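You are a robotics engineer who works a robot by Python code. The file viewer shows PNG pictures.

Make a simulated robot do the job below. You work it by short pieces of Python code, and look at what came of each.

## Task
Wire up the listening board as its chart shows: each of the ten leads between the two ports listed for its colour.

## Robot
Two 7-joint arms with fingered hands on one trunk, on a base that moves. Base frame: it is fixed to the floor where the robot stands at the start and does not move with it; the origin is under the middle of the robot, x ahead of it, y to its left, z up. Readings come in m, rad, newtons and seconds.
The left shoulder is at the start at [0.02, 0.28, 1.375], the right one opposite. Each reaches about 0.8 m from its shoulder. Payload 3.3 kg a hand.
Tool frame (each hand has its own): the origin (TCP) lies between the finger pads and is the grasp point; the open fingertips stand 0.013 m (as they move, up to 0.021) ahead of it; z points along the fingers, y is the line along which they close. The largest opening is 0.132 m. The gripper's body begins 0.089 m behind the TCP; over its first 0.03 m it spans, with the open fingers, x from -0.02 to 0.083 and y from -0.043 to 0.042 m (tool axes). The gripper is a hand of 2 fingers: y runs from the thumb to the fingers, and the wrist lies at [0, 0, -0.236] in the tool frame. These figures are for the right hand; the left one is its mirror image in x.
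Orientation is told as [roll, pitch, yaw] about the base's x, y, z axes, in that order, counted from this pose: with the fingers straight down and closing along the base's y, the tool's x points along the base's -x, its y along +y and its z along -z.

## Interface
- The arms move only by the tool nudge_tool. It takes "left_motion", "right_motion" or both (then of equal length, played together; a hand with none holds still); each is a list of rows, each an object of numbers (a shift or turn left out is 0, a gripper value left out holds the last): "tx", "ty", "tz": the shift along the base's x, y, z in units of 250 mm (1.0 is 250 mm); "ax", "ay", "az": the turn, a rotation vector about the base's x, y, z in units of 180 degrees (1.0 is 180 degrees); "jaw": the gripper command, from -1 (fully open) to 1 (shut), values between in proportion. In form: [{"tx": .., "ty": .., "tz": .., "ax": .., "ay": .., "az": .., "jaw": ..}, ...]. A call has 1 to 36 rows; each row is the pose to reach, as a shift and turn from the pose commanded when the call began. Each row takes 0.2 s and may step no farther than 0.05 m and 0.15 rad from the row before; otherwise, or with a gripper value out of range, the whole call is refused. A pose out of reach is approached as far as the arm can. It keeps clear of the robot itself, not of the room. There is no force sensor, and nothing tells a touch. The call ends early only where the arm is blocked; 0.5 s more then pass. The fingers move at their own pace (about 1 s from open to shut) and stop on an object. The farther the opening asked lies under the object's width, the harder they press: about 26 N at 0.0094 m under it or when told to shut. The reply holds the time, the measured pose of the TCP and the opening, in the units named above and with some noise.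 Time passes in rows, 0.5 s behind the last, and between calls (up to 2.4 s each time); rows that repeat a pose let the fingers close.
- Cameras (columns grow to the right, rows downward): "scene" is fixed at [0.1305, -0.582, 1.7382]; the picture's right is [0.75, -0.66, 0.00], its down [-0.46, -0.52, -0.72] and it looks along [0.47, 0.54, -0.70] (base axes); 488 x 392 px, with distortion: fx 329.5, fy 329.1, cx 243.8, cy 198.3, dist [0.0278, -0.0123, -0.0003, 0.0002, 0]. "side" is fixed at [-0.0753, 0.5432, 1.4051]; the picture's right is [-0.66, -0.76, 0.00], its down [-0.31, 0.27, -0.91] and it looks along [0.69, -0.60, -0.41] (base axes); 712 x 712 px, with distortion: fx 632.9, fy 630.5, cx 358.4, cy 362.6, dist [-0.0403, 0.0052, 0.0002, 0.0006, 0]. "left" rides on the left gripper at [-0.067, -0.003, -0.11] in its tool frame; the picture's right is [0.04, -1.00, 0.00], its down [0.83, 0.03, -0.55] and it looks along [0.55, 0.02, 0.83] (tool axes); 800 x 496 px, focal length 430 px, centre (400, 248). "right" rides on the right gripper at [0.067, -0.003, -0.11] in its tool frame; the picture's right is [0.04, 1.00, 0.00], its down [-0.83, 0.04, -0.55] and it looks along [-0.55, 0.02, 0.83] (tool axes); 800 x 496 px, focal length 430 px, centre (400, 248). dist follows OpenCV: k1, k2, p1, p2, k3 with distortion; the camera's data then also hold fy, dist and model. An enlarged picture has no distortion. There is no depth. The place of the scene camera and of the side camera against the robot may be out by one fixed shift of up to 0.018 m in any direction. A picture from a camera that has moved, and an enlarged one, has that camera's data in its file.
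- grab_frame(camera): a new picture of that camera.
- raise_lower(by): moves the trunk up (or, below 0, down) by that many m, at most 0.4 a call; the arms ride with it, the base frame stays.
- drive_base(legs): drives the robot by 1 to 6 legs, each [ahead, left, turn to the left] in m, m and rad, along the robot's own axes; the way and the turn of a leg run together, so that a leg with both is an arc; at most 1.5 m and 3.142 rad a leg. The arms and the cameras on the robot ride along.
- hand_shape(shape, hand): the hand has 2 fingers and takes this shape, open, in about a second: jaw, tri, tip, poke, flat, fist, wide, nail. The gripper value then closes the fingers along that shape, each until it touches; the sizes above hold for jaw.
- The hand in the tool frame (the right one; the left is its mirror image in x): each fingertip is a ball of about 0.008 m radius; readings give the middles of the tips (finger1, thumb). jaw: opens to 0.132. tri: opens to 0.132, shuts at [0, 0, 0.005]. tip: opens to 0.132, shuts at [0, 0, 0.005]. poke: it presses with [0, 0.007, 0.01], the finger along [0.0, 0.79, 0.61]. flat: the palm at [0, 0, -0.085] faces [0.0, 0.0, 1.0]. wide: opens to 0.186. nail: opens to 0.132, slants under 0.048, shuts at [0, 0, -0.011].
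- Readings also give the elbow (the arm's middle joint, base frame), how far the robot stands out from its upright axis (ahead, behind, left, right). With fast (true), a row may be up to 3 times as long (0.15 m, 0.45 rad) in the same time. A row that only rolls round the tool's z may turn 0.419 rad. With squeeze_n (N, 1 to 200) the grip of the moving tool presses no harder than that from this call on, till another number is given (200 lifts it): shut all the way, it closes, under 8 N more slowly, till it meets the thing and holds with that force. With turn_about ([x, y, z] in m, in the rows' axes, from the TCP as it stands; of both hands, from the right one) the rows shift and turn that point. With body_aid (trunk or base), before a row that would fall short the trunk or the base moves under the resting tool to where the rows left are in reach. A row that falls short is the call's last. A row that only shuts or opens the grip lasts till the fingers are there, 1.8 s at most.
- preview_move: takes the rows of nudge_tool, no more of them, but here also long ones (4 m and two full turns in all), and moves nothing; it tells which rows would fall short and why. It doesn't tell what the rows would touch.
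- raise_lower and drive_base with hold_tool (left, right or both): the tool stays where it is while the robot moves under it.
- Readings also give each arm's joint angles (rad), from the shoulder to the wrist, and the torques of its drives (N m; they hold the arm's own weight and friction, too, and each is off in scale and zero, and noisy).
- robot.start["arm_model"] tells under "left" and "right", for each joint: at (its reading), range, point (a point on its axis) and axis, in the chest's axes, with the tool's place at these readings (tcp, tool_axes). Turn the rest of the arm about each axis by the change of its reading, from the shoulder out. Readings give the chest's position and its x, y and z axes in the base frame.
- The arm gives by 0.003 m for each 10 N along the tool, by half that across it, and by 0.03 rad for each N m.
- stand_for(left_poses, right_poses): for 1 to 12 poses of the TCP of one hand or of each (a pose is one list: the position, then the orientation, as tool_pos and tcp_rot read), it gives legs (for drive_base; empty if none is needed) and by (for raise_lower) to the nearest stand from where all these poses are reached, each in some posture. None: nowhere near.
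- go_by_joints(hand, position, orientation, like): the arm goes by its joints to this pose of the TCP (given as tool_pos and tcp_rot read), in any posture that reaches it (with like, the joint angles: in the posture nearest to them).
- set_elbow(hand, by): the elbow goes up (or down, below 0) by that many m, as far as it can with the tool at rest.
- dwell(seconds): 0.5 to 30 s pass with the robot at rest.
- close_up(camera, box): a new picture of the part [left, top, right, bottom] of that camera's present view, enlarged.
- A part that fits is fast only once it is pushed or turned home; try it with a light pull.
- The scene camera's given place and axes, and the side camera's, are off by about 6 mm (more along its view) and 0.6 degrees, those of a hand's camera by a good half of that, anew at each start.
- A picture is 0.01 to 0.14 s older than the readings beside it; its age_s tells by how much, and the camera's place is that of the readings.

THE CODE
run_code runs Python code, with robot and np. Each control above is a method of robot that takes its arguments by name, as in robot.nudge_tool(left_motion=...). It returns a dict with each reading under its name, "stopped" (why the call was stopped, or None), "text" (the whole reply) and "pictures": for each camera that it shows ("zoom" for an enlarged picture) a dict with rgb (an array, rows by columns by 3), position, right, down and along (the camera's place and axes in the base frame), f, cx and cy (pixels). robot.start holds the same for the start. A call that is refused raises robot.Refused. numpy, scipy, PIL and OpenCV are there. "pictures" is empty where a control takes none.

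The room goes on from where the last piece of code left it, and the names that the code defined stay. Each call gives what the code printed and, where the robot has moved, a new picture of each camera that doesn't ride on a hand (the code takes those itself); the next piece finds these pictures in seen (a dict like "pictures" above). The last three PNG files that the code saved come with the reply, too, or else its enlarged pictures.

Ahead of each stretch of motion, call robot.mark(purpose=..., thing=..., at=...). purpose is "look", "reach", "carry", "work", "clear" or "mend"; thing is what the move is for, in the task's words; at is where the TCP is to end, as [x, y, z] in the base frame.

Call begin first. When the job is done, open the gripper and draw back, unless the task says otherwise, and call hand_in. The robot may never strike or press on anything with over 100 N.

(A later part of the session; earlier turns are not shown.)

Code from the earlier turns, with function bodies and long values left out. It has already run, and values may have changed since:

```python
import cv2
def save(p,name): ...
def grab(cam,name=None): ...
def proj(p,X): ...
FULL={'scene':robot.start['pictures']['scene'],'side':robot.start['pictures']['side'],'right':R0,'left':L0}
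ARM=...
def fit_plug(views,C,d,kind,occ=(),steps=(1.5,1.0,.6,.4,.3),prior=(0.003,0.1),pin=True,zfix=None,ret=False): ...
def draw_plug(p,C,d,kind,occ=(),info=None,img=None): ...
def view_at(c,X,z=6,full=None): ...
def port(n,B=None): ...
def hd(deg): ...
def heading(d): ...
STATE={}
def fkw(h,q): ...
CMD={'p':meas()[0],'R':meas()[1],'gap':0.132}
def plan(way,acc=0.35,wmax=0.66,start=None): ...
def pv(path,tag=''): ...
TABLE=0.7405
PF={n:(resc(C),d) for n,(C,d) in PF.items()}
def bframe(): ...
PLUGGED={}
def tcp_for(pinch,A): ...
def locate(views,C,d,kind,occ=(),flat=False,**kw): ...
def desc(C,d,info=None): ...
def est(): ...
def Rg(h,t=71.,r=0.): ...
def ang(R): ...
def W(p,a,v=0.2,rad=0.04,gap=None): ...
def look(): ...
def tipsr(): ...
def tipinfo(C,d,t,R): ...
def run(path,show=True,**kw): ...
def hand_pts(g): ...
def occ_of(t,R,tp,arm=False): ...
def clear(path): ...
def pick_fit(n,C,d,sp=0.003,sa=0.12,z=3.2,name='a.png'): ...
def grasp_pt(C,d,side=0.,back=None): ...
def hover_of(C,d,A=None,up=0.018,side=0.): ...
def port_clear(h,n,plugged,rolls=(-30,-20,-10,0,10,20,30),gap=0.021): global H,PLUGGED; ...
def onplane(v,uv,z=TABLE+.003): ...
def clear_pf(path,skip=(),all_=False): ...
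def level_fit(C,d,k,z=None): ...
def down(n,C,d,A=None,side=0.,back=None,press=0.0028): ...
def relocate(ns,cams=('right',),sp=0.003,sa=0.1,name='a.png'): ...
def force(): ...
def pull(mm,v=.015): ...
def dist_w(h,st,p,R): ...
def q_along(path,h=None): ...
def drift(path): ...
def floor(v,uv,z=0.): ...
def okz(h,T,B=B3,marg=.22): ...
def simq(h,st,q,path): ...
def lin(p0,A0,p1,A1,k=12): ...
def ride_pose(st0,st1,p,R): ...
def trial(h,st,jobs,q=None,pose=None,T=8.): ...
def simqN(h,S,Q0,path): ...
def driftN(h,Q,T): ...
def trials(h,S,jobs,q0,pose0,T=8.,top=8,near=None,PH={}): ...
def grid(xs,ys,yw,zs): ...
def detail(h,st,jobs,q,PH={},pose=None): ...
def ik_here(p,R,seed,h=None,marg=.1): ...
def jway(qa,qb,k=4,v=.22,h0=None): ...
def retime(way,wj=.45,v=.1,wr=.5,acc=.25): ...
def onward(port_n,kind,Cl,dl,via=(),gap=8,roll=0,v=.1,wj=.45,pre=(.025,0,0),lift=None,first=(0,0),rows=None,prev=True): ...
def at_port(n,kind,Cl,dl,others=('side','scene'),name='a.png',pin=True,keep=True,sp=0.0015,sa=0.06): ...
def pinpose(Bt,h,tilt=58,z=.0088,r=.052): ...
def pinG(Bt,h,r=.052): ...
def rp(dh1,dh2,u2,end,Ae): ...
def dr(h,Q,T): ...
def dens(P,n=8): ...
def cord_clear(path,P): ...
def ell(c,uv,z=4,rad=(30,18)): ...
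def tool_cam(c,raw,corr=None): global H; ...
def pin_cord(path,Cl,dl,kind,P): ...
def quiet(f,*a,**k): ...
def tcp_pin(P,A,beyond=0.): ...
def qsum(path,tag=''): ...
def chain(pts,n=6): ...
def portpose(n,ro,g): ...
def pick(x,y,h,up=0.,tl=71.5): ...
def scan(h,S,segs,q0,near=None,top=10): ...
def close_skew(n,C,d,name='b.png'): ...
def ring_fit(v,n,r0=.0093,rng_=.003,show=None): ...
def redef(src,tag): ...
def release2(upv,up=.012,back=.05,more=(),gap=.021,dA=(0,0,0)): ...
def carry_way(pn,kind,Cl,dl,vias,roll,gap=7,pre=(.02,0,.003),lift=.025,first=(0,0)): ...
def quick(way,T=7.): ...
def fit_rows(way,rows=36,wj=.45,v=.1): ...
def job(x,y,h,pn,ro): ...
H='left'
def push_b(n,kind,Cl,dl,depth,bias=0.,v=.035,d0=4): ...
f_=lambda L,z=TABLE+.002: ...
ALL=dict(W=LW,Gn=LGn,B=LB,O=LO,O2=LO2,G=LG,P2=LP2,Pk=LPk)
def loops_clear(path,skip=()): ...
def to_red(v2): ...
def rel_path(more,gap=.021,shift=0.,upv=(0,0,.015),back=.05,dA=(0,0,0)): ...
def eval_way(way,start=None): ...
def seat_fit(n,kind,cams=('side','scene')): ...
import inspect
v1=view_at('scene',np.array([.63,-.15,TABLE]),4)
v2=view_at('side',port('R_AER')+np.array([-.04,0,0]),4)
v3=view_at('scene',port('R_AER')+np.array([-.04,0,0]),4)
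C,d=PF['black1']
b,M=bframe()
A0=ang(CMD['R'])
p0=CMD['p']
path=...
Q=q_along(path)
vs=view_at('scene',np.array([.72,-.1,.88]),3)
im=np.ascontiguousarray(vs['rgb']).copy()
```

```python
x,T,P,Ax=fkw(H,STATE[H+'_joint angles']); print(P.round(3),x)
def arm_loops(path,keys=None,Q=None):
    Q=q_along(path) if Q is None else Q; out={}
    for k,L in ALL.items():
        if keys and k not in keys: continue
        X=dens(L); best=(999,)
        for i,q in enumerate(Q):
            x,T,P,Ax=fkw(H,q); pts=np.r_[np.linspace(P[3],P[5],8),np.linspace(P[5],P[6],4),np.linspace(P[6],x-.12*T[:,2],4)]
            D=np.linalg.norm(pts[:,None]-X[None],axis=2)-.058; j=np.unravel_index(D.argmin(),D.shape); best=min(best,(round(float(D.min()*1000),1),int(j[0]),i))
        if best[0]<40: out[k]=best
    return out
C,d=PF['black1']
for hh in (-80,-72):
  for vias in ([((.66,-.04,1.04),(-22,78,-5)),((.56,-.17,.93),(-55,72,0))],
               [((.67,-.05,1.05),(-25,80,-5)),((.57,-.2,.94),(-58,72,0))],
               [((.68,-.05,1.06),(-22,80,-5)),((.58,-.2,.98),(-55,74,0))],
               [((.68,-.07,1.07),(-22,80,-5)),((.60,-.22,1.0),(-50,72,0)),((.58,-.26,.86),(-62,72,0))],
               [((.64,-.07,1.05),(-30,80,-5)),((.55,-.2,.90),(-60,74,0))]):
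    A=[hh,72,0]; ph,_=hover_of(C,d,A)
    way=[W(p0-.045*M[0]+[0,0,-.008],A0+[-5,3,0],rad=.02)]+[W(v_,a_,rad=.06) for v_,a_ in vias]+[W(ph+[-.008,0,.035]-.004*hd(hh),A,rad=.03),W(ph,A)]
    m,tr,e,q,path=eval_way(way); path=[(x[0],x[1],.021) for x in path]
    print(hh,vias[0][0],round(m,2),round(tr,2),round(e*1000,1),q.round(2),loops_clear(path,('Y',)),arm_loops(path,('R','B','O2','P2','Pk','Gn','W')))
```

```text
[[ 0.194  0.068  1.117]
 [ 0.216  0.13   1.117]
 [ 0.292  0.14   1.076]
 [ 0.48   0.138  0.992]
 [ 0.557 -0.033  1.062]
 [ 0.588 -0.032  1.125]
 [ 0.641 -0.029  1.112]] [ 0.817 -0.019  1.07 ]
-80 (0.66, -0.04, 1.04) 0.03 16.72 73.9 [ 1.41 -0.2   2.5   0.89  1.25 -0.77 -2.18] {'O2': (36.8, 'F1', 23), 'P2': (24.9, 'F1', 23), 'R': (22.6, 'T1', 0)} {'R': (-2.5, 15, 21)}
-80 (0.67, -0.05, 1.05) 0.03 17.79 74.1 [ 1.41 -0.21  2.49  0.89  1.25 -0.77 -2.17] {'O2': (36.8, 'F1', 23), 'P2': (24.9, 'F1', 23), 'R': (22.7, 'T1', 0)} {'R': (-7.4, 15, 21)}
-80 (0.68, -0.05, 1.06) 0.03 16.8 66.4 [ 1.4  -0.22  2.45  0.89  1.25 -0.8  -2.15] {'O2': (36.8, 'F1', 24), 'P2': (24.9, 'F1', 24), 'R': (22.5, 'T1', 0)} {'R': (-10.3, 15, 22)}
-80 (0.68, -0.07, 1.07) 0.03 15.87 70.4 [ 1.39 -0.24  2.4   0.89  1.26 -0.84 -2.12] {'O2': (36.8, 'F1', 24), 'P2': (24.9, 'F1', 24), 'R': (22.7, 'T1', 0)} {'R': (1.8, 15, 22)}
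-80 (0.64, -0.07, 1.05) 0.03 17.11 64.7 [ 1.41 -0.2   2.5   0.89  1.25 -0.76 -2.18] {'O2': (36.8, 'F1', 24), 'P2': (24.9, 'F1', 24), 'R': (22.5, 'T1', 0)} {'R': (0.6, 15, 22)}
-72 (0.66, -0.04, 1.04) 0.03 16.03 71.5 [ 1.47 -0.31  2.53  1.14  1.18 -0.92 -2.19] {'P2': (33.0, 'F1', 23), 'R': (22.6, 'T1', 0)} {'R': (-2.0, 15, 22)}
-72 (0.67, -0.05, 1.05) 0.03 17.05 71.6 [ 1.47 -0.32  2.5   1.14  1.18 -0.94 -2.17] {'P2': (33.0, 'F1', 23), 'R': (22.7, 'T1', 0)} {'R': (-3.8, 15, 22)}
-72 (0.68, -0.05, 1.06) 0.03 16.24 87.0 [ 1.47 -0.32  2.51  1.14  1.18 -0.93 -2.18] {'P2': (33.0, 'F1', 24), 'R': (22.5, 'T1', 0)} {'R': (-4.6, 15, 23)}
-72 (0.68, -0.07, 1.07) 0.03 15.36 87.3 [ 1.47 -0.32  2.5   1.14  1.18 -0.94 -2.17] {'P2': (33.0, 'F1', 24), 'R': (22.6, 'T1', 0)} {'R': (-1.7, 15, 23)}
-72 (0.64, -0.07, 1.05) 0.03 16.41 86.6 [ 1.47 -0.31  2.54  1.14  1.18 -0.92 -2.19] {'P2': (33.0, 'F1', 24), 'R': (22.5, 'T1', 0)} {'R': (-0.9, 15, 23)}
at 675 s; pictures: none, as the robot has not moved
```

```python
import itertools
res=[]
for dh,dt_,dr_ in itertools.product((-6,-12,-18),(0,5,10),(-8,0,8)):
    way=[W(p0-.04*M[0]+[0,0,-.008],A0+[dh,dt_,dr_],rad=.02),W((.70,-.04,1.06),(-30+dh/2,A0[1]+dt_,-5+dr_),rad=.05),W((.60,-.18,1.02),(-55,76,0))]
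    m,tr,e,q,path=eval_way(way); Q=q_along(path); res.append((round(tr,2),dh,dt_,dr_,round(m,2),round(e*1000,1),Q[:,5].min().round(2),Q[:,4].max().round(2),q.round(2)))
for r in sorted(res,key=lambda z:z[0]): print(r)
```

```text
(np.float64(7.87), -12, 10, -8, np.float64(0.03), np.float64(2.6), np.float64(-1.35), np.float64(1.07), array([ 0.64,  0.21,  0.  ,  2.25, -1.44, -0.81,  2.97]))
(np.float64(7.91), -18, 10, 0, np.float64(0.03), np.float64(1.8), np.float64(-1.35), np.float64(1.07), array([ 0.64,  0.21,  0.  ,  2.25, -1.44, -0.81,  2.97]))
(np.float64(7.92), -18, 10, 8, np.float64(0.03), np.float64(1.1), np.float64(-1.35), np.float64(1.07), array([ 0.64,  0.21,  0.  ,  2.25, -1.44, -0.81,  2.97]))
(np.float64(7.93), -18, 10, -8, np.float64(0.03), np.float64(2.4), np.float64(-1.35), np.float64(1.07), array([ 0.64,  0.21,  0.  ,  2.25, -1.44, -0.81,  2.97]))
(np.float64(7.95), -12, 10, 0, np.float64(0.03), np.float64(2.7), np.float64(-1.35), np.float64(1.07), array([ 0.64,  0.21,  0.  ,  2.25, -1.44, -0.81,  2.97]))
(np.float64(8.06), -12, 10, 8, np.float64(0.03), np.float64(1.3), np.float64(-1.35), np.float64(1.07), array([ 0.64,  0.21,  0.  ,  2.25, -1.44, -0.81,  2.97]))
(np.float64(8.33), -6, 10, -8, np.float64(0.03), np.float64(2.7), np.float64(-1.35), np.float64(1.14), array([ 0.64,  0.21,  0.  ,  2.25, -1.44, -0.81,  2.97]))
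(np.float64(8.44), -6, 0, 8, np.float64(0.03), np.float64(0.4), np.float64(-1.79), np.float64(1.37), array([ 0.6 , -0.37, -0.15,  2.26,  1.37, -1.79, -0.09]))
(np.float64(8.47), -6, 0, 0, np.float64(0.03), np.float64(0.2), np.float64(-1.79), np.float64(1.37), array([ 0.6 , -0.37, -0.15,  2.26,  1.37, -1.79, -0.09]))
(np.float64(8.48), -6, 10, 0, np.float64(0.03), np.float64(2.7), np.float64(-1.35), np.float64(1.19), array([ 0.64,  0.21,  0.  ,  2.25, -1.44, -0.81,  2.97]))
(np.float64(8.59), -12, 0, 8, np.float64(0.03), np.float64(0.5), np.float64(-1.79), np.float64(1.37), array([ 0.6 , -0.37, -0.15,  2.26,  1.37, -1.79, -0.09]))
(np.float64(8.84), -6, 0, -8, np.float64(0.03), np.float64(0.3), np.float64(-1.8), np.float64(1.37), array([ 0.6 , -0.37, -0.15,  2.26,  1.37, -1.79, -0.09]))
(np.float64(8.98), -6, 5, -8, np.float64(0.03), np.float64(7.5), np.float64(-1.35), np.float64(1.07), array([ 0.64,  0.21,  0.  ,  2.25, -1.44, -0.81,  2.97]))
(np.float64(9.03), -12, 5, 8, np.float64(0.03), np.float64(2.7), np.float64(-1.35), np.float64(1.07), array([ 0.64,  0.21,  0.  ,  2.25, -1.44, -0.81,  2.97]))
(np.float64(9.11), -6, 10, 8, np.float64(0.03), np.float64(1.5), np.float64(-1.35), np.float64(1.25), array([ 0.64,  0.21,  0.  ,  2.25, -1.44, -0.81,  2.97]))
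(np.float64(9.12), -6, 5, 0, np.float64(0.03), np.float64(4.6), np.float64(-1.35), np.float64(1.08), array([ 0.64,  0.21,  0.  ,  2.25, -1.44, -0.81,  2.97]))
(np.float64(9.37), -12, 5, -8, np.float64(0.03), np.float64(7.3), np.float64(-1.35), np.float64(1.07), array([ 0.64,  0.21,  0.  ,  2.25, -1.44, -0.81,  2.97]))
(np.float64(9.44), -12, 5, 0, np.float64(0.03), np.float64(4.1), np.float64(-1.35), np.float64(1.07), array([ 0.64,  0.21,  0.  ,  2.25, -1.44, -0.81,  2.97]))
(np.float64(9.48), -18, 5, 8, np.float64(0.03), np.float64(2.6), np.float64(-1.35), np.float64(1.07), array([ 0.64,  0.21,  0.  ,  2.25, -1.44, -0.81,  2.97]))
(np.float64(9.57), -12, 0, 0, np.float64(0.03), np.float64(0.3), np.float64(-1.81), np.float64(1.37), array([ 0.6 , -0.37, -0.15,  2.26,  1.37, -1.79, -0.09]))
(np.float64(9.68), -18, 5, -8, np.float64(0.03), np.float64(6.8), np.float64(-1.35), np.float64(1.07), array([ 0.64,  0.21,  0.  ,  2.25, -1.44, -0.81,  2.97]))
(np.float64(9.77), -18, 5, 0, np.float64(0.03), np.float64(3.6), np.float64(-1.35), np.float64(1.07), array([ 0.64,  0.21,  0.  ,  2.25, -1.44, -0.81,  2.97]))
(np.float64(10.19), -6, 5, 8, np.float64(0.03), np.float64(3.0), np.float64(-1.35), np.float64(1.16), array([ 0.64,  0.21,  0.  ,  2.25, -1.44, -0.81,  2.97]))
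(np.float64(10.86), -12, 0, -8, np.float64(0.03), np.float64(17.0), np.float64(-1.38), np.float64(1.07), array([ 0.64,  0.21,  0.  ,  2.25, -1.44, -0.81,  2.97]))
(np.float64(11.26), -18, 0, -8, np.float64(0.03), np.float64(16.6), np.float64(-1.39), np.float64(1.07), array([ 0.64,  0.21,  0.  ,  2.25, -1.44, -0.81,  2.97]))
(np.float64(11.38), -18, 0, 0, np.float64(0.03), np.float64(11.3), np.float64(-1.39), np.float64(1.07), array([ 0.64,  0.21,  0.  ,  2.25, -1.44, -0.81,  2.97]))
(np.float64(11.56), -18, 0, 8, np.float64(0.03), np.float64(21.8), np.float64(-1.39), np.float64(1.07), array([ 0.64,  0.21,  0.  ,  2.25, -1.44, -0.81,  2.97]))
at 675 s; pictures: none, as the robot has not moved
```

```python
import time
def arm_loops(path,keys=None,Q=None,r=.056):
    Q=q_along(path) if Q is None else Q; out={}; PT=[]
    for q in Q:
        x,T,P,Ax=fkw(H,q); PT.append(np.r_[np.linspace(P[3],P[4],7),P[5][None],P[6][None]])
    PT=np.array(PT)
    for k,L in ALL.items():
        if keys and k not in keys: continue
        X=dens(L); D=np.linalg.norm(PT[:,:,None]-X[None,None],axis=3)-r; j=np.unravel_index(D.argmin(),D.shape)
        if D.min()<.04: out[k]=(round(float(D.min()*1000),1),int(j[1]),int(j[0]))
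    return out
rng=np.random.default_rng(1); C,d=PF['black1']
lo=np.array([-15,3,-8, .62,-.08,.98,-40,78,-20, .54,-.24,.85,-70,72,-20, -85]); hi=np.array([-5,12,8, .72,.02,1.07,-10,92,15, .62,-.10,1.0,-40,90,15, -72])
def mk(x):
    A=[x[15],72,0]; ph,_=hover_of(C,d,A)
    return [W(p0-.04*M[0]+[0,0,-.008],A0+x[:3],rad=.02),W(x[3:6],x[6:9],rad=.06),W(x[9:12],x[12:15],rad=.06),W(ph+[-.006,0,.035]-.004*hd(A[0]),A,rad=.03),W(ph,A)]
def cost(x):
    way=mk(x); path=plan([dict(w,v=.12) for w in way],acc=5); Q=q_along(path); lo_,hi_=ARM[H]['rng'].T
    e=max(np.linalg.norm(fkw(H,q)[0]-y[0]) for q,y in zip(Q[1::2],path[::2])); m=np.minimum(Q-lo_,hi_-Q)[3:].min(); tr=np.abs(np.diff(Q,axis=0)).sum()
    path=[(y[0],y[1],.021) for y in path]; cr=cord_clear(path[3:],ALL['R'])[0]; al=arm_loops(path,('R','B'),Q); ca=min([v[0] for v in al.values()]+[40])
    c=tr+e*500+max(0,.2-m)*10+max(0,20-cr)*.2+max(0,10-ca)*.2+len(path)*.05+abs(x[15]+87)*.03
    return c,(round(tr,2),round(e*1000,1),round(m,2),cr,ca,len(path),Q[-1].round(2))
t0=time.time(); pop=[]
while time.time()-t0<20: x=lo+rng.random(16)*(hi-lo); pop.append((*cost(x),x))
pop.sort(key=lambda z:z[0]); print(len(pop))
while time.time()-t0<45:
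    x=np.clip(pop[rng.integers(3)][2]+rng.normal(size=16)*(hi-lo)*.12,lo,hi); pop.append((*cost(x),x)); pop.sort(key=lambda z:z[0])
for z in pop[:4]: print(round(z[0],2),z[1],z[2].round(2))
```

```text
85
7.87 (np.float64(6.16), np.float64(0.1), np.float64(0.36), 21.9, 39.5, 24, array([ 0.77,  0.5 , -1.17,  1.36, -0.16,  0.03,  2.41])) [ -9.09  10.47   1.51   0.72  -0.08   1.07 -22.16  92.     3.86   0.62  -0.24   0.94 -60.24  85.8    7.8  -72.  ]
8.05 (np.float64(6.25), np.float64(0.1), np.float64(0.36), 22.4, 40, 26, array([ 0.78,  0.5 , -1.19,  1.36, -0.14,  0.03,  2.42])) [ -8.66  10.4    1.02   0.72  -0.08   1.07 -23.12  92.    11.68   0.62  -0.23   0.95 -60.05  90.    11.12 -72.  ]
8.14 (np.float64(6.32), np.float64(0.1), np.float64(0.35), 20.0, 38.5, 26, array([ 0.8 ,  0.51, -1.23,  1.36, -0.12,  0.03,  2.44])) [ -8.44  10.32  -0.55   0.72  -0.08   1.06 -20.88  90.04  12.98   0.61  -0.23   0.95 -62.26  90.     5.36 -72.  ]
8.16 (np.float64(6.35), np.float64(0.1), np.float64(0.35), 20.7, 40, 26, array([ 0.76,  0.49, -1.14,  1.36, -0.18,  0.03,  2.39])) [ -9.26  10.4    0.72   0.71  -0.08   1.05 -25.24  90.98  10.37   0.62  -0.23   0.94 -61.61  90.    14.83 -72.  ]
at 675 s; pictures: none, as the robot has not moved
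```

```python
x=pop[0][2].copy(); x[15]=-80; print(cost(x)); xb=x.copy(); way=mk(x)
t,R=est(); lag=(CMD['p']-t)@M[0]; pr=CMD['p']-max(0,lag-0.0007)*M[0]; print('lag',lag)
path=[(pr,CMD['R'],0.0),(pr,CMD['R'],.021),(pr,CMD['R'],.021)]
path+=plan([W(pr-.016*M[0]+[0,0,-.004],A0+[-2,2,0],v=.04,rad=.008),W(pr-.055*M[0]+[0,-.004,-.008],A0+[-11,11,1.5],v=.07)],start=dict(p=pr,R=CMD['R'],gap=.021))
print(clear(path[1:]),loops_clear(path,('Y',))); qsum(path); ok=pv(path)
if ok:
    robot.mark(purpose='clear',thing='yellow plug in the radio power port',at=[float(v) for v in path[-1][0]])
    run(path)
    for c in ('scene','side'): FULL[c]=grab(c)
    p,t,R=look(); save(p['rgb'],'a.png'); v2=view_at('side',port('R_AER')+np.array([-.04,0,0]),4); save(v2['rgb'],'b.png')
```

```text
(np.float64(8.263363128073376), (np.float64(6.79), np.float64(0.1), np.float64(0.36), 21.9, 22.7, 24, array([ 0.86,  0.48, -1.21,  1.21, -0.27,  0.24,  2.39])))
lag 0.003216069329290508
{'board': (7.2, 'T0', 0), 'table': (274.2, 'wrist', 8), 'plugs': (3.3, 'F0', 'P_RADIO', 0)} {'R': (19.3, 'T1', 1)}
 10 err 0.3 min [ 0.9   0.39 -0.98  1.61  1.02 -1.35  1.76] max [ 1.08  0.57 -0.84  1.95  1.14 -1.13  1.78] end [ 0.9   0.57 -0.98  1.95  1.13 -1.13  1.78]
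 10 every row is in reach
t 678.2 rows 10 at [ 0.768 -0.028  1.06 ] [-5.2 87.  -8.5] err [-0.2  0.7  1.6] gap 0.0207 q [ 0.95  0.6  -1.08  1.98  1.24 -1.16  1.76]
at 679 s; pictures: scene, side, a.png, b.png
```

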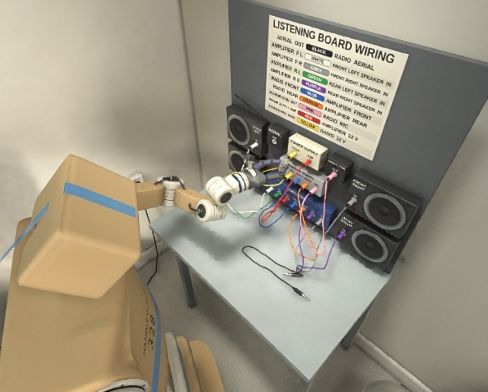

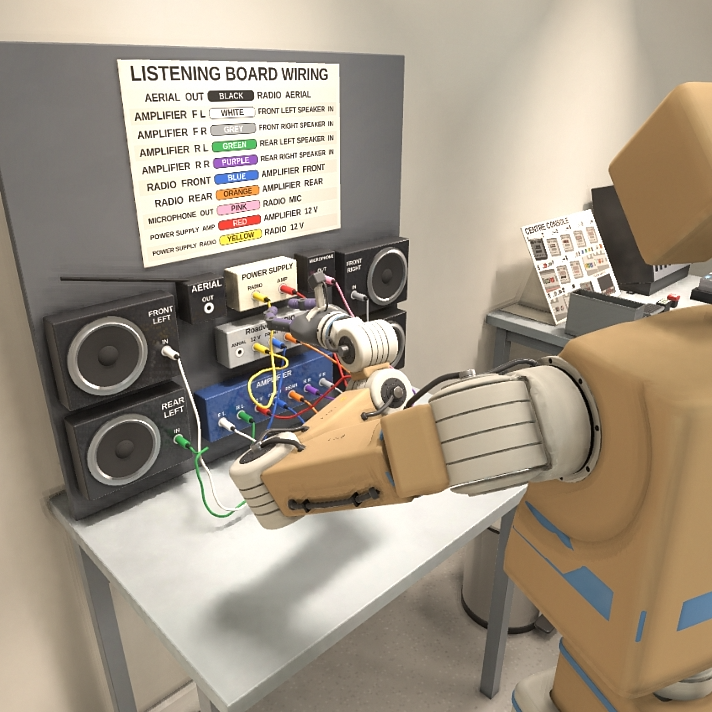

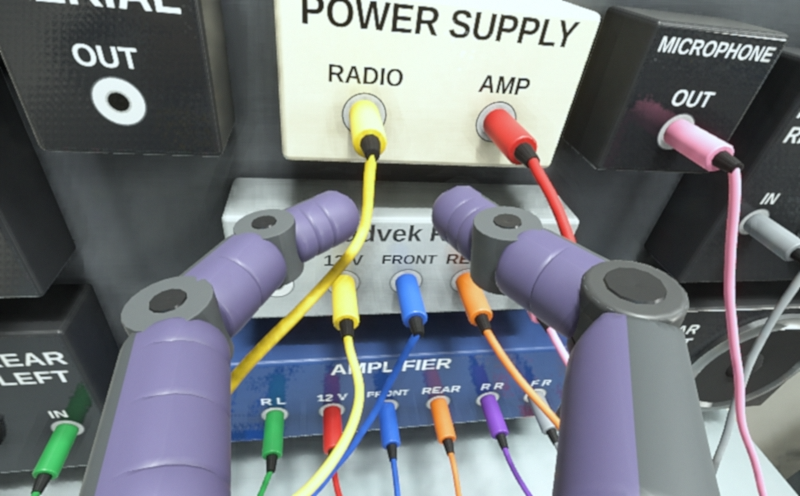

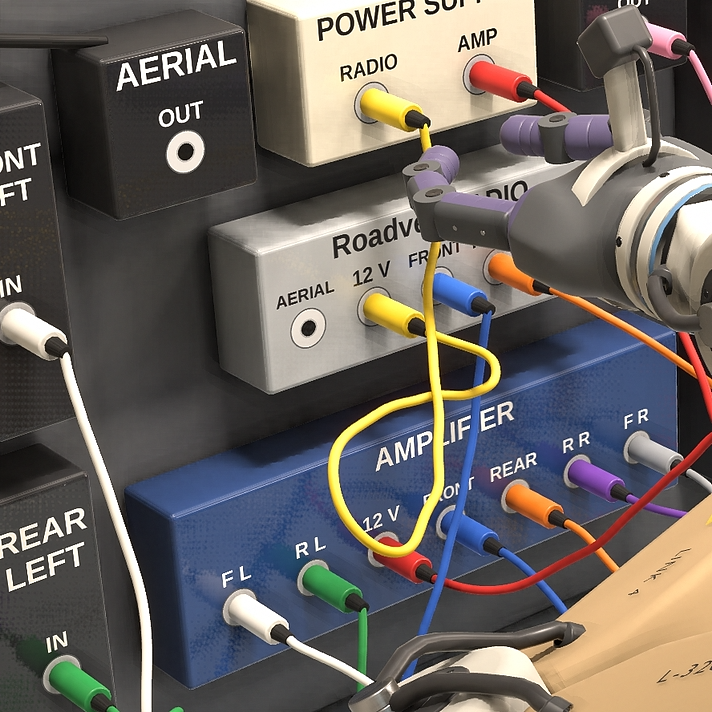

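```python
C,d=PF['black1']; A=[-80,72,0]; ph,_=hover_of(C,d,A); x=xb
way=[W(CMD['p']+[-.025,-.008,.006],[-11,89,-4],rad=.02),W(x[3:6],x[6:9],rad=.06),W(x[9:12],x[12:15],rad=.06),W(ph+[-.006,0,.035]-.004*hd(A[0]),A,rad=.03),W(ph,A,v=.08)]
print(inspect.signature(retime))
path=fit_rows(way,rows=30,wj=.6,v=.15); path=[(y[0],y[1],.021) for y in path]; p1=tcp_for(grasp_pt(C,d,0),A)
print(clear(path),loops_clear(path,('Y',)),arm_loops(path),clear_pf(path+[(p1,Rg(*A),.021)],['black1'])); qsum(path); ok=pv(path+[(p1,Rg(*A),.021)])
if ok:
    robot.mark(purpose='reach',thing='black lead, plug',at=[float(v) for v in p1]); run(path)
    for c in ('side','scene'): FULL[c]=grab(c)
    C,d,info=pick_fit('black1',C,d,sp=.003,sa=.08,z=2.4); save(FULL[H]['rgb'],'b.png')
```

```text
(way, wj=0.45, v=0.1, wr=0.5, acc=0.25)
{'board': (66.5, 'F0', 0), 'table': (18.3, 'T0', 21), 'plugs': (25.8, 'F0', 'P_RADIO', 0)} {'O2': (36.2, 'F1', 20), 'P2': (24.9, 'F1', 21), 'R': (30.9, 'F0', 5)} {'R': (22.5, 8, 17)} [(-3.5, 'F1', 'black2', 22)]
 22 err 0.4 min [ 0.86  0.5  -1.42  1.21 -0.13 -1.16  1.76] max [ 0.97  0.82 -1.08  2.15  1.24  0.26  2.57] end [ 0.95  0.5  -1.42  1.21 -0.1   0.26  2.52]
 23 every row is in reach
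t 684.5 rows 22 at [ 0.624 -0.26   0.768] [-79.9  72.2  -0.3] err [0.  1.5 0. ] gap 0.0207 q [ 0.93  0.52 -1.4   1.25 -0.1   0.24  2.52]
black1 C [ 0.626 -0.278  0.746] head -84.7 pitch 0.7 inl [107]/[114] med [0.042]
at 685 s; pictures: scene, side, a.png, b.png
```

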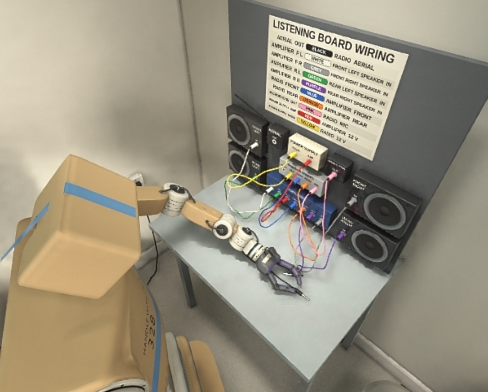

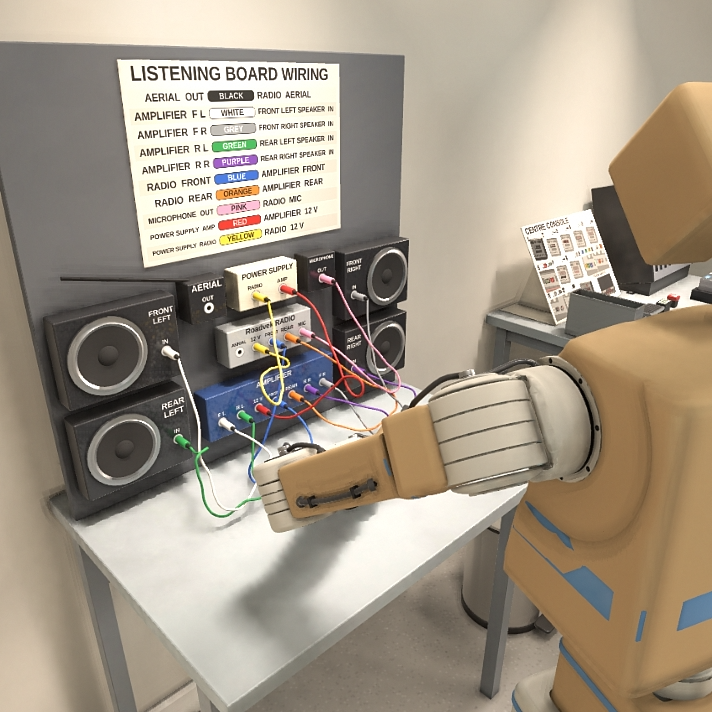

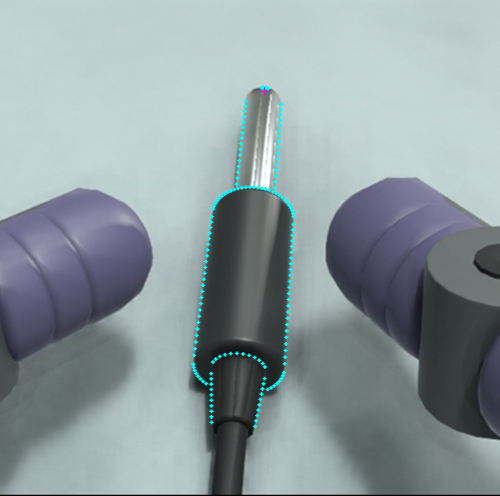

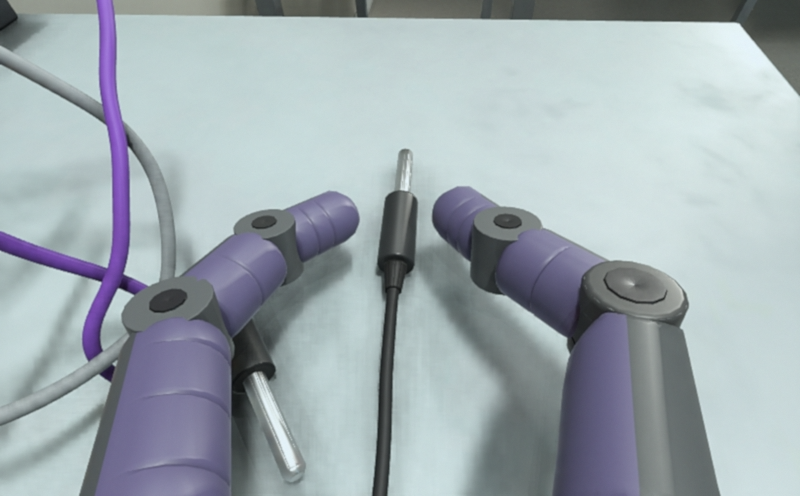

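```python
p,t,R=look(); occ=occ_of(t,R,tipsr()); C2,d2=PF['black2']; v=view_at(H,C2+.012*d2,2.2); C2,d2,info=locate([v,view_at('scene',C2,6)],C2,d2,'big',occ,flat=True,sp=.003,sa=.06); print(desc(C2,d2,info)); save(draw_plug(v,C2,d2,'big',occ),'a.png'); PF['black2']=(C2,d2)
for hh in (-62,-68,-74,-80,-86,-92):
    print(hh,[(tl,rl,clear_pf([(tcp_for(grasp_pt(C,d,0,.004)-[0,0,.001],[hh,tl,rl]),Rg(hh,tl,rl),.019)],['black1'])[0][:2]) for tl in (72,68,65) for rl in (0,3)])
```

```text
C [ 0.667 -0.229  0.746] head 131.2 pitch -0.0 inl [25, 25]/[27, 42] med [0.02, 0.082]
-62 [(72, 0, (-0.4, 'F1')), (72, 3, (1.8, 'F1')), (68, 0, (1.4, 'F1')), (68, 3, (3.7, 'F1')), (65, 0, (2.8, 'F1')), (65, 3, (5.2, 'F1'))]
-68 [(72, 0, (-2.3, 'F1')), (72, 3, (-0.0, 'F1')), (68, 0, (-0.0, 'F1')), (68, 3, (2.3, 'F1')), (65, 0, (1.7, 'F1')), (65, 3, (4.1, 'F1'))]
-74 [(72, 0, (-3.1, 'F1')), (72, 3, (-0.8, 'F1')), (68, 0, (-0.8, 'F1')), (68, 3, (1.6, 'F1')), (65, 0, (1.0, 'F1')), (65, 3, (3.4, 'F1'))]
-80 [(72, 0, (-3.6, 'F1')), (72, 3, (-1.3, 'F1')), (68, 0, (-1.2, 'F1')), (68, 3, (1.2, 'F1')), (65, 0, (0.7, 'F1')), (65, 3, (3.1, 'F1'))]
-86 [(72, 0, (-3.8, 'F1')), (72, 3, (-1.5, 'F1')), (68, 0, (-1.3, 'F1')), (68, 3, (1.1, 'F1')), (65, 0, (0.5, 'F1')), (65, 3, (2.9, 'F1'))]
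-92 [(72, 0, (-3.7, 'F1')), (72, 3, (-1.4, 'F1')), (68, 0, (-1.2, 'F1')), (68, 3, (1.1, 'F1')), (65, 0, (0.6, 'F1')), (65, 3, (3.0, 'F1'))]
at 685 s; pictures: a.png
```

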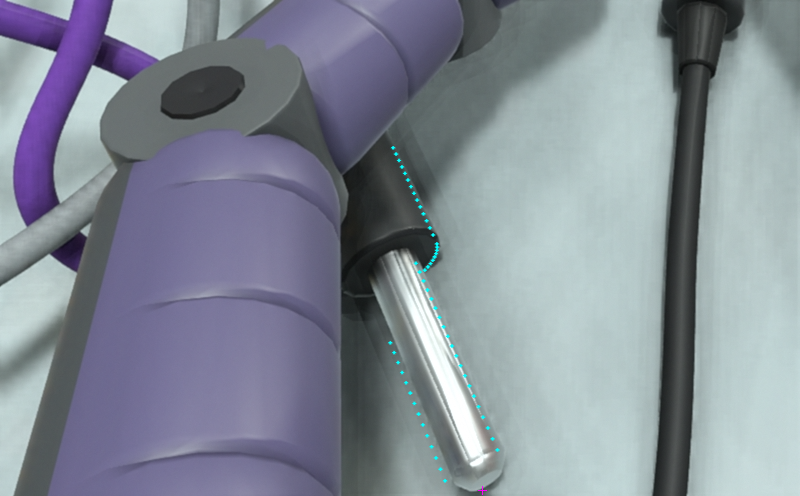

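```python
c,r,nm=hand_pts(.019); print([(n_,c_.round(3).tolist(),r_) for c_,r_,n_ in zip(c,r,nm) if n_=='F1'])
C,d=PF['black1']
C1,d1,pa=down('black1',C,d,A=[-82,67,1],back=.0045,press=.0033); save(FULL[H]['rgb'],'a.png')
```

```text
[('F1', [0.0, 0.034, -0.01], np.float64(0.0092)), ('F1', [0.0, 0.037, -0.017], np.float64(0.009649999999999999)), ('F1', [0.0, 0.04, -0.025], np.float64(0.0101)), ('F1', [0.0, 0.043, -0.032], np.float64(0.01055)), ('F1', [0.0, 0.046, -0.04], np.float64(0.011))]
t 686.0 rows 6 at [ 0.626 -0.27   0.751] [-81.9  66.9   0.8] err [ 0.2 -1.4  4.7] gap 0.0208 q [ 0.99  0.46 -1.44  1.17 -0.19  0.24  2.51]
down C [ 0.625 -0.277  0.746] head -84.5 pitch 0.9 inl [103]/[111] med [0.025]
tip along -3.5 radial 20.0 up 2.8; tip along -2.8 radial 17.9 up 2.0; 
pad above axis 2.3 pad above table by pose 8.4 9.5
at 686 s; pictures: scene, side, b.png, a.png
```

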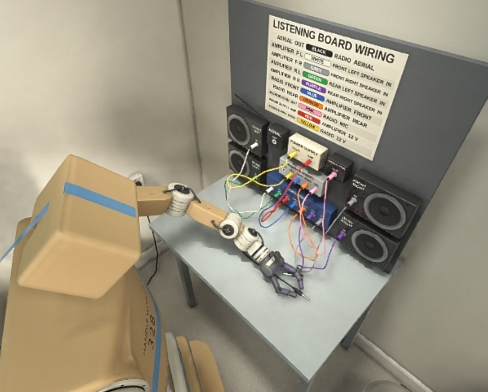

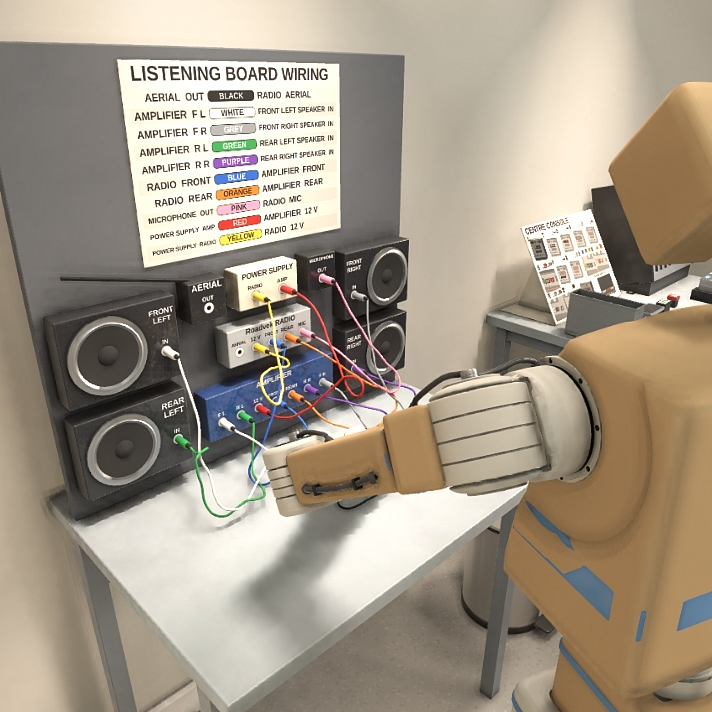

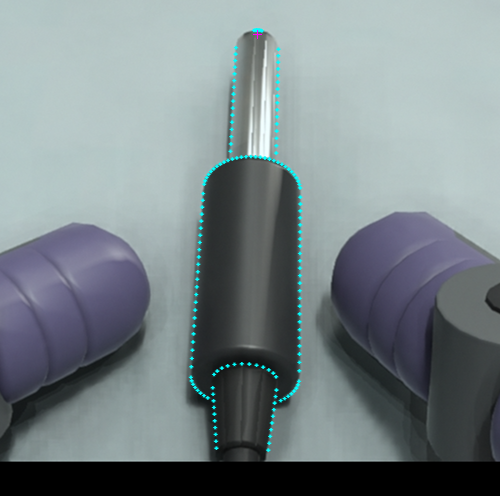

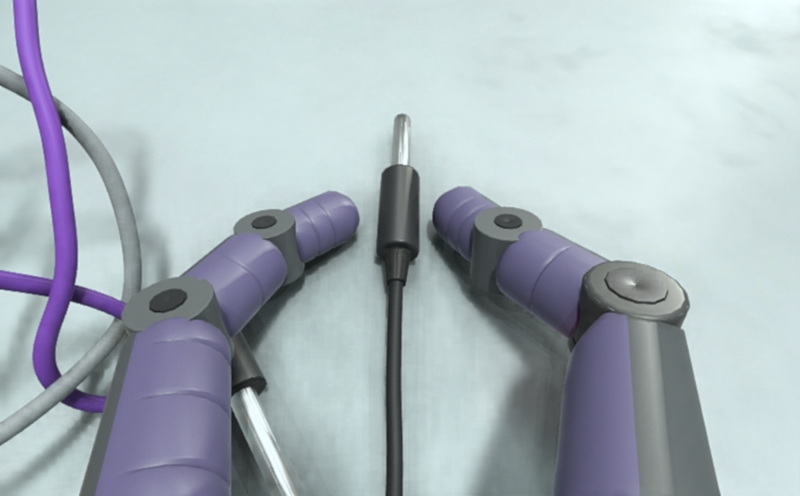

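```python
A=ang(CMD['R']); A[2]=0.0; CMDp=CMD['p'].copy()
path=[(CMDp,Rg(*A),.012),(CMDp,Rg(*A),0.0),(CMDp,Rg(*A),0.0)]
run(path,squeeze_n=26)
p,t,R=look(); occ=occ_of(t,R,tipsr()); v=view_at(H,C1+.01*d1,2.3)
C2,d2,info=locate([v],C1,d1,'big',occ,sp=.002,sa=.06,flat=True); C2,d2,info=fit_plug([v],C2,d2,'big',occ,steps=(.5,.4,.3,.3),prior=(0.002,0.015)); print('held',desc(C2,d2,info)); tipinfo(C2,d2,t,R)
save(draw_plug(v,C2,d2,'big',occ),'b.png'); Cl,dl=(C2-t)@R,d2@R; print(Cl,dl); save(p['rgb'],'a.png')
```

```text
t 686.8 rows 3 at [ 0.626 -0.27   0.75 ] [-82.   67.1  -0. ] err [ 0.3 -1.1  3.2] gap 0.0163 q [ 0.99  0.46 -1.44  1.15 -0.2   0.25  2.52]
held C [ 0.623 -0.277  0.745] head -81.0 pitch 0.9 inl [77]/[84] med [0.03]
tip along -4.3 radial 12.0 up 3.1; tip along -3.2 radial 11.7 up 2.5; 
[ 0.002 -0.002  0.007] [-0.403  0.02   0.915]
at 687 s; pictures: scene, side, b.png, a.png
```

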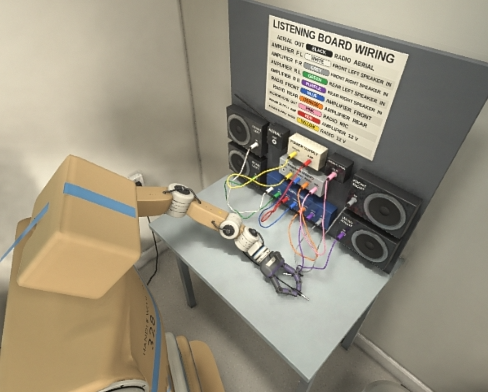

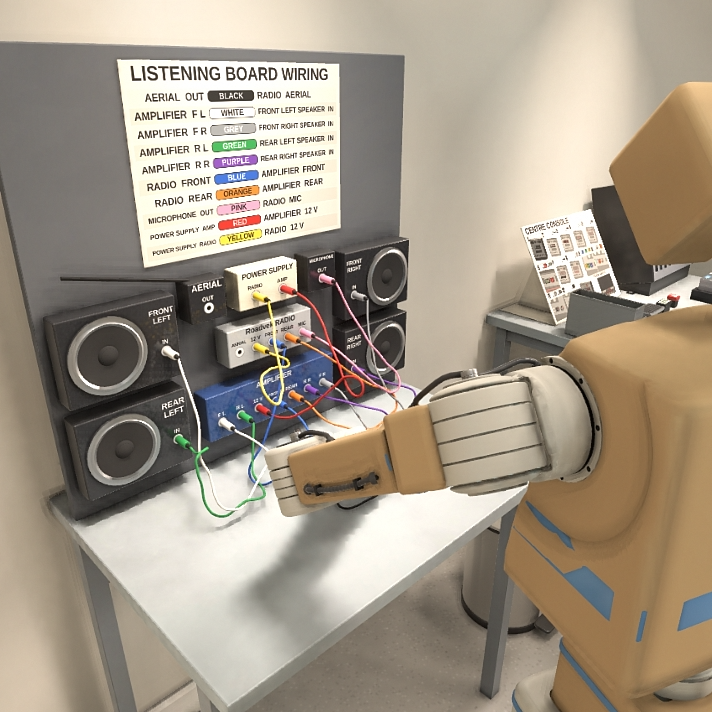

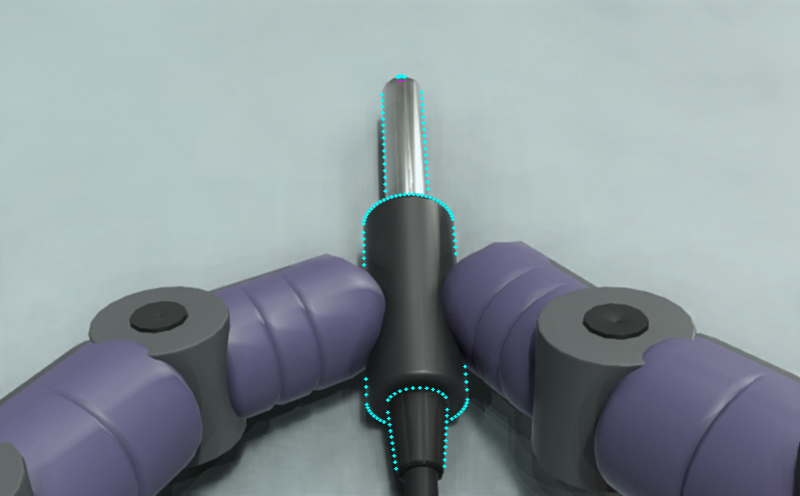

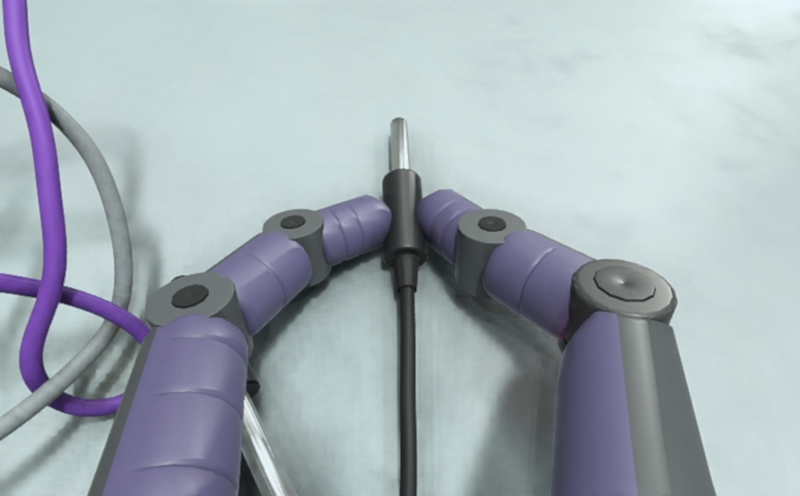

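```python
C1,d1,info,t,R,v,occ=level_fit(C2,d2,'big'); print(desc(C1,d1,info)); tipinfo(C1,d1,t,R); print(STATE[H+'_finger_gap'],STATE[H+'_fingertips'])
```

```text
C [ 0.623 -0.276  0.747] head -81.0 pitch 0.4 inl [70]/[77] med [0.029]
tip along -3.0 radial 11.7 up 1.6; tip along -1.9 radial 11.4 up 1.0; 
0.0163 [[0.0006, 0.0091, 0.0013], [0.0005, -0.0139, 0.003]]
at 687 s; pictures: 2565_zoom.png
```

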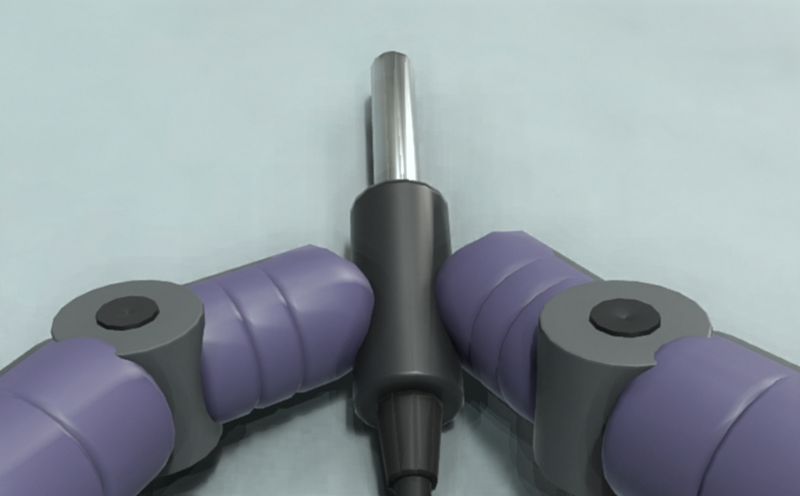

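```python
robot.mark(purpose='carry',thing='black plug to the radio aerial port',at=[float(v) for v in port('R_AER')-.02*bframe()[1][0]])
p0=CMD['p'].copy(); run([(p0+[0,0,.0015],CMD['R'],0.0),(p0+[0,0,.003],CMD['R'],0.0)]); 
C1,d1,info,t,R,v,occ=level_fit(C1,d1,'big'); print(desc(C1,d1,info)); tipinfo(C1,d1,t,R); print(STATE[H+'_finger_gap'],STATE[H+'_fingertips']); save(draw_plug(v,C1,d1,'big',occ),'b.png'); Cl,dl=(C1-t)@R,d1@R; print(Cl,dl)
```

```text
t 687.7 rows 2 at [ 0.625 -0.268  0.75 ] [-82.1  66.8  -0. ] err [-0.1  1.1  0.4] gap 0.0161 q [ 0.99  0.46 -1.44  1.17 -0.2   0.24  2.52]
C [ 0.623 -0.273  0.747] head -81.0 pitch 0.4 inl [69]/[80] med [0.035]
tip along -3.0 radial 11.5 up 2.0; tip along -1.8 radial 11.7 up 1.4; 
0.0161 [[0.0006, 0.0091, 0.0013], [0.0005, -0.0139, 0.003]]
[ 0.001 -0.002  0.005] [-0.401  0.016  0.916]
at 688 s; pictures: scene, side, b.png
```

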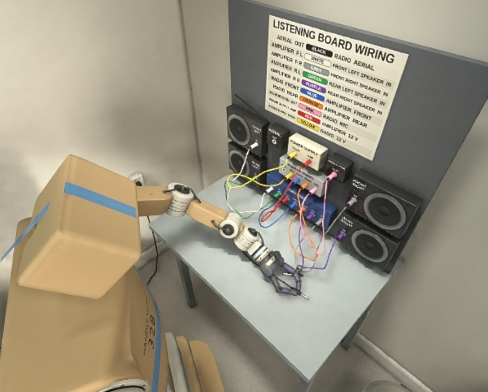

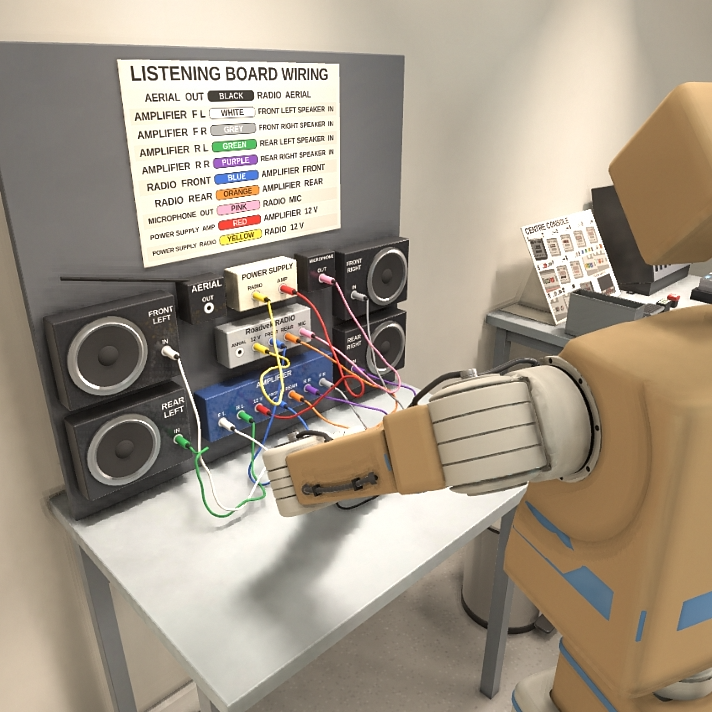

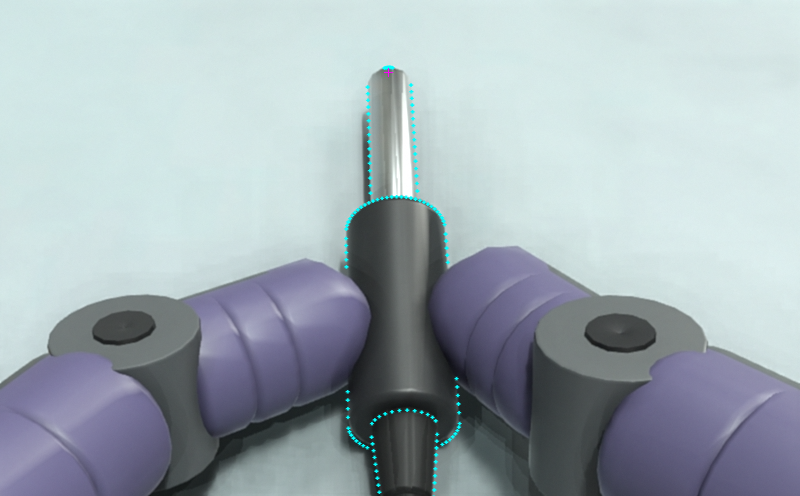

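```python
tr=[(330,273),(300,252),(275,238),(240,208),(215,194),(185,180),(160,160),(135,138),(127,124),(133,113),(150,110),(175,116),(200,134),(225,150),(255,175),(290,192),(330,209),(368,228)]
Pb=np.array([onplane(v1,q,TABLE+.002) for q in tr]); print(Pb.round(3)[[0,4,8,12,17]],np.linalg.norm(np.diff(Pb,axis=0),axis=1).sum())
for c in ('side','scene'): FULL[c]=grab(c)
X0=np.array([.76,0.0,.97]); va=view_at('side',X0,4); vb=view_at('scene',X0,4); save(va['rgb'],'a.png'); save(cv2.resize(vb['rgb'],None,fx=2,fy=2),'b.png')
print(port_clear('left','R_AER',list(PLUGGED)))
```

```text
[[ 0.629 -0.254  0.742]
 [ 0.61  -0.134  0.742]
 [ 0.602 -0.025  0.742]
 [ 0.645 -0.078  0.742]
 [ 0.686 -0.246  0.742]] 0.4929397667844459
[(-30, (9.1, 'T0')), (-20, (5.3, 'T0')), (-10, (1.5, 'T0')), (0, (-1.5, 'T0')), (10, (-5.4, 'T0')), (20, (-6.1, 'T0')), (30, (-3.9, 'T1'))]
at 688 s; pictures: a.png, b.png
```

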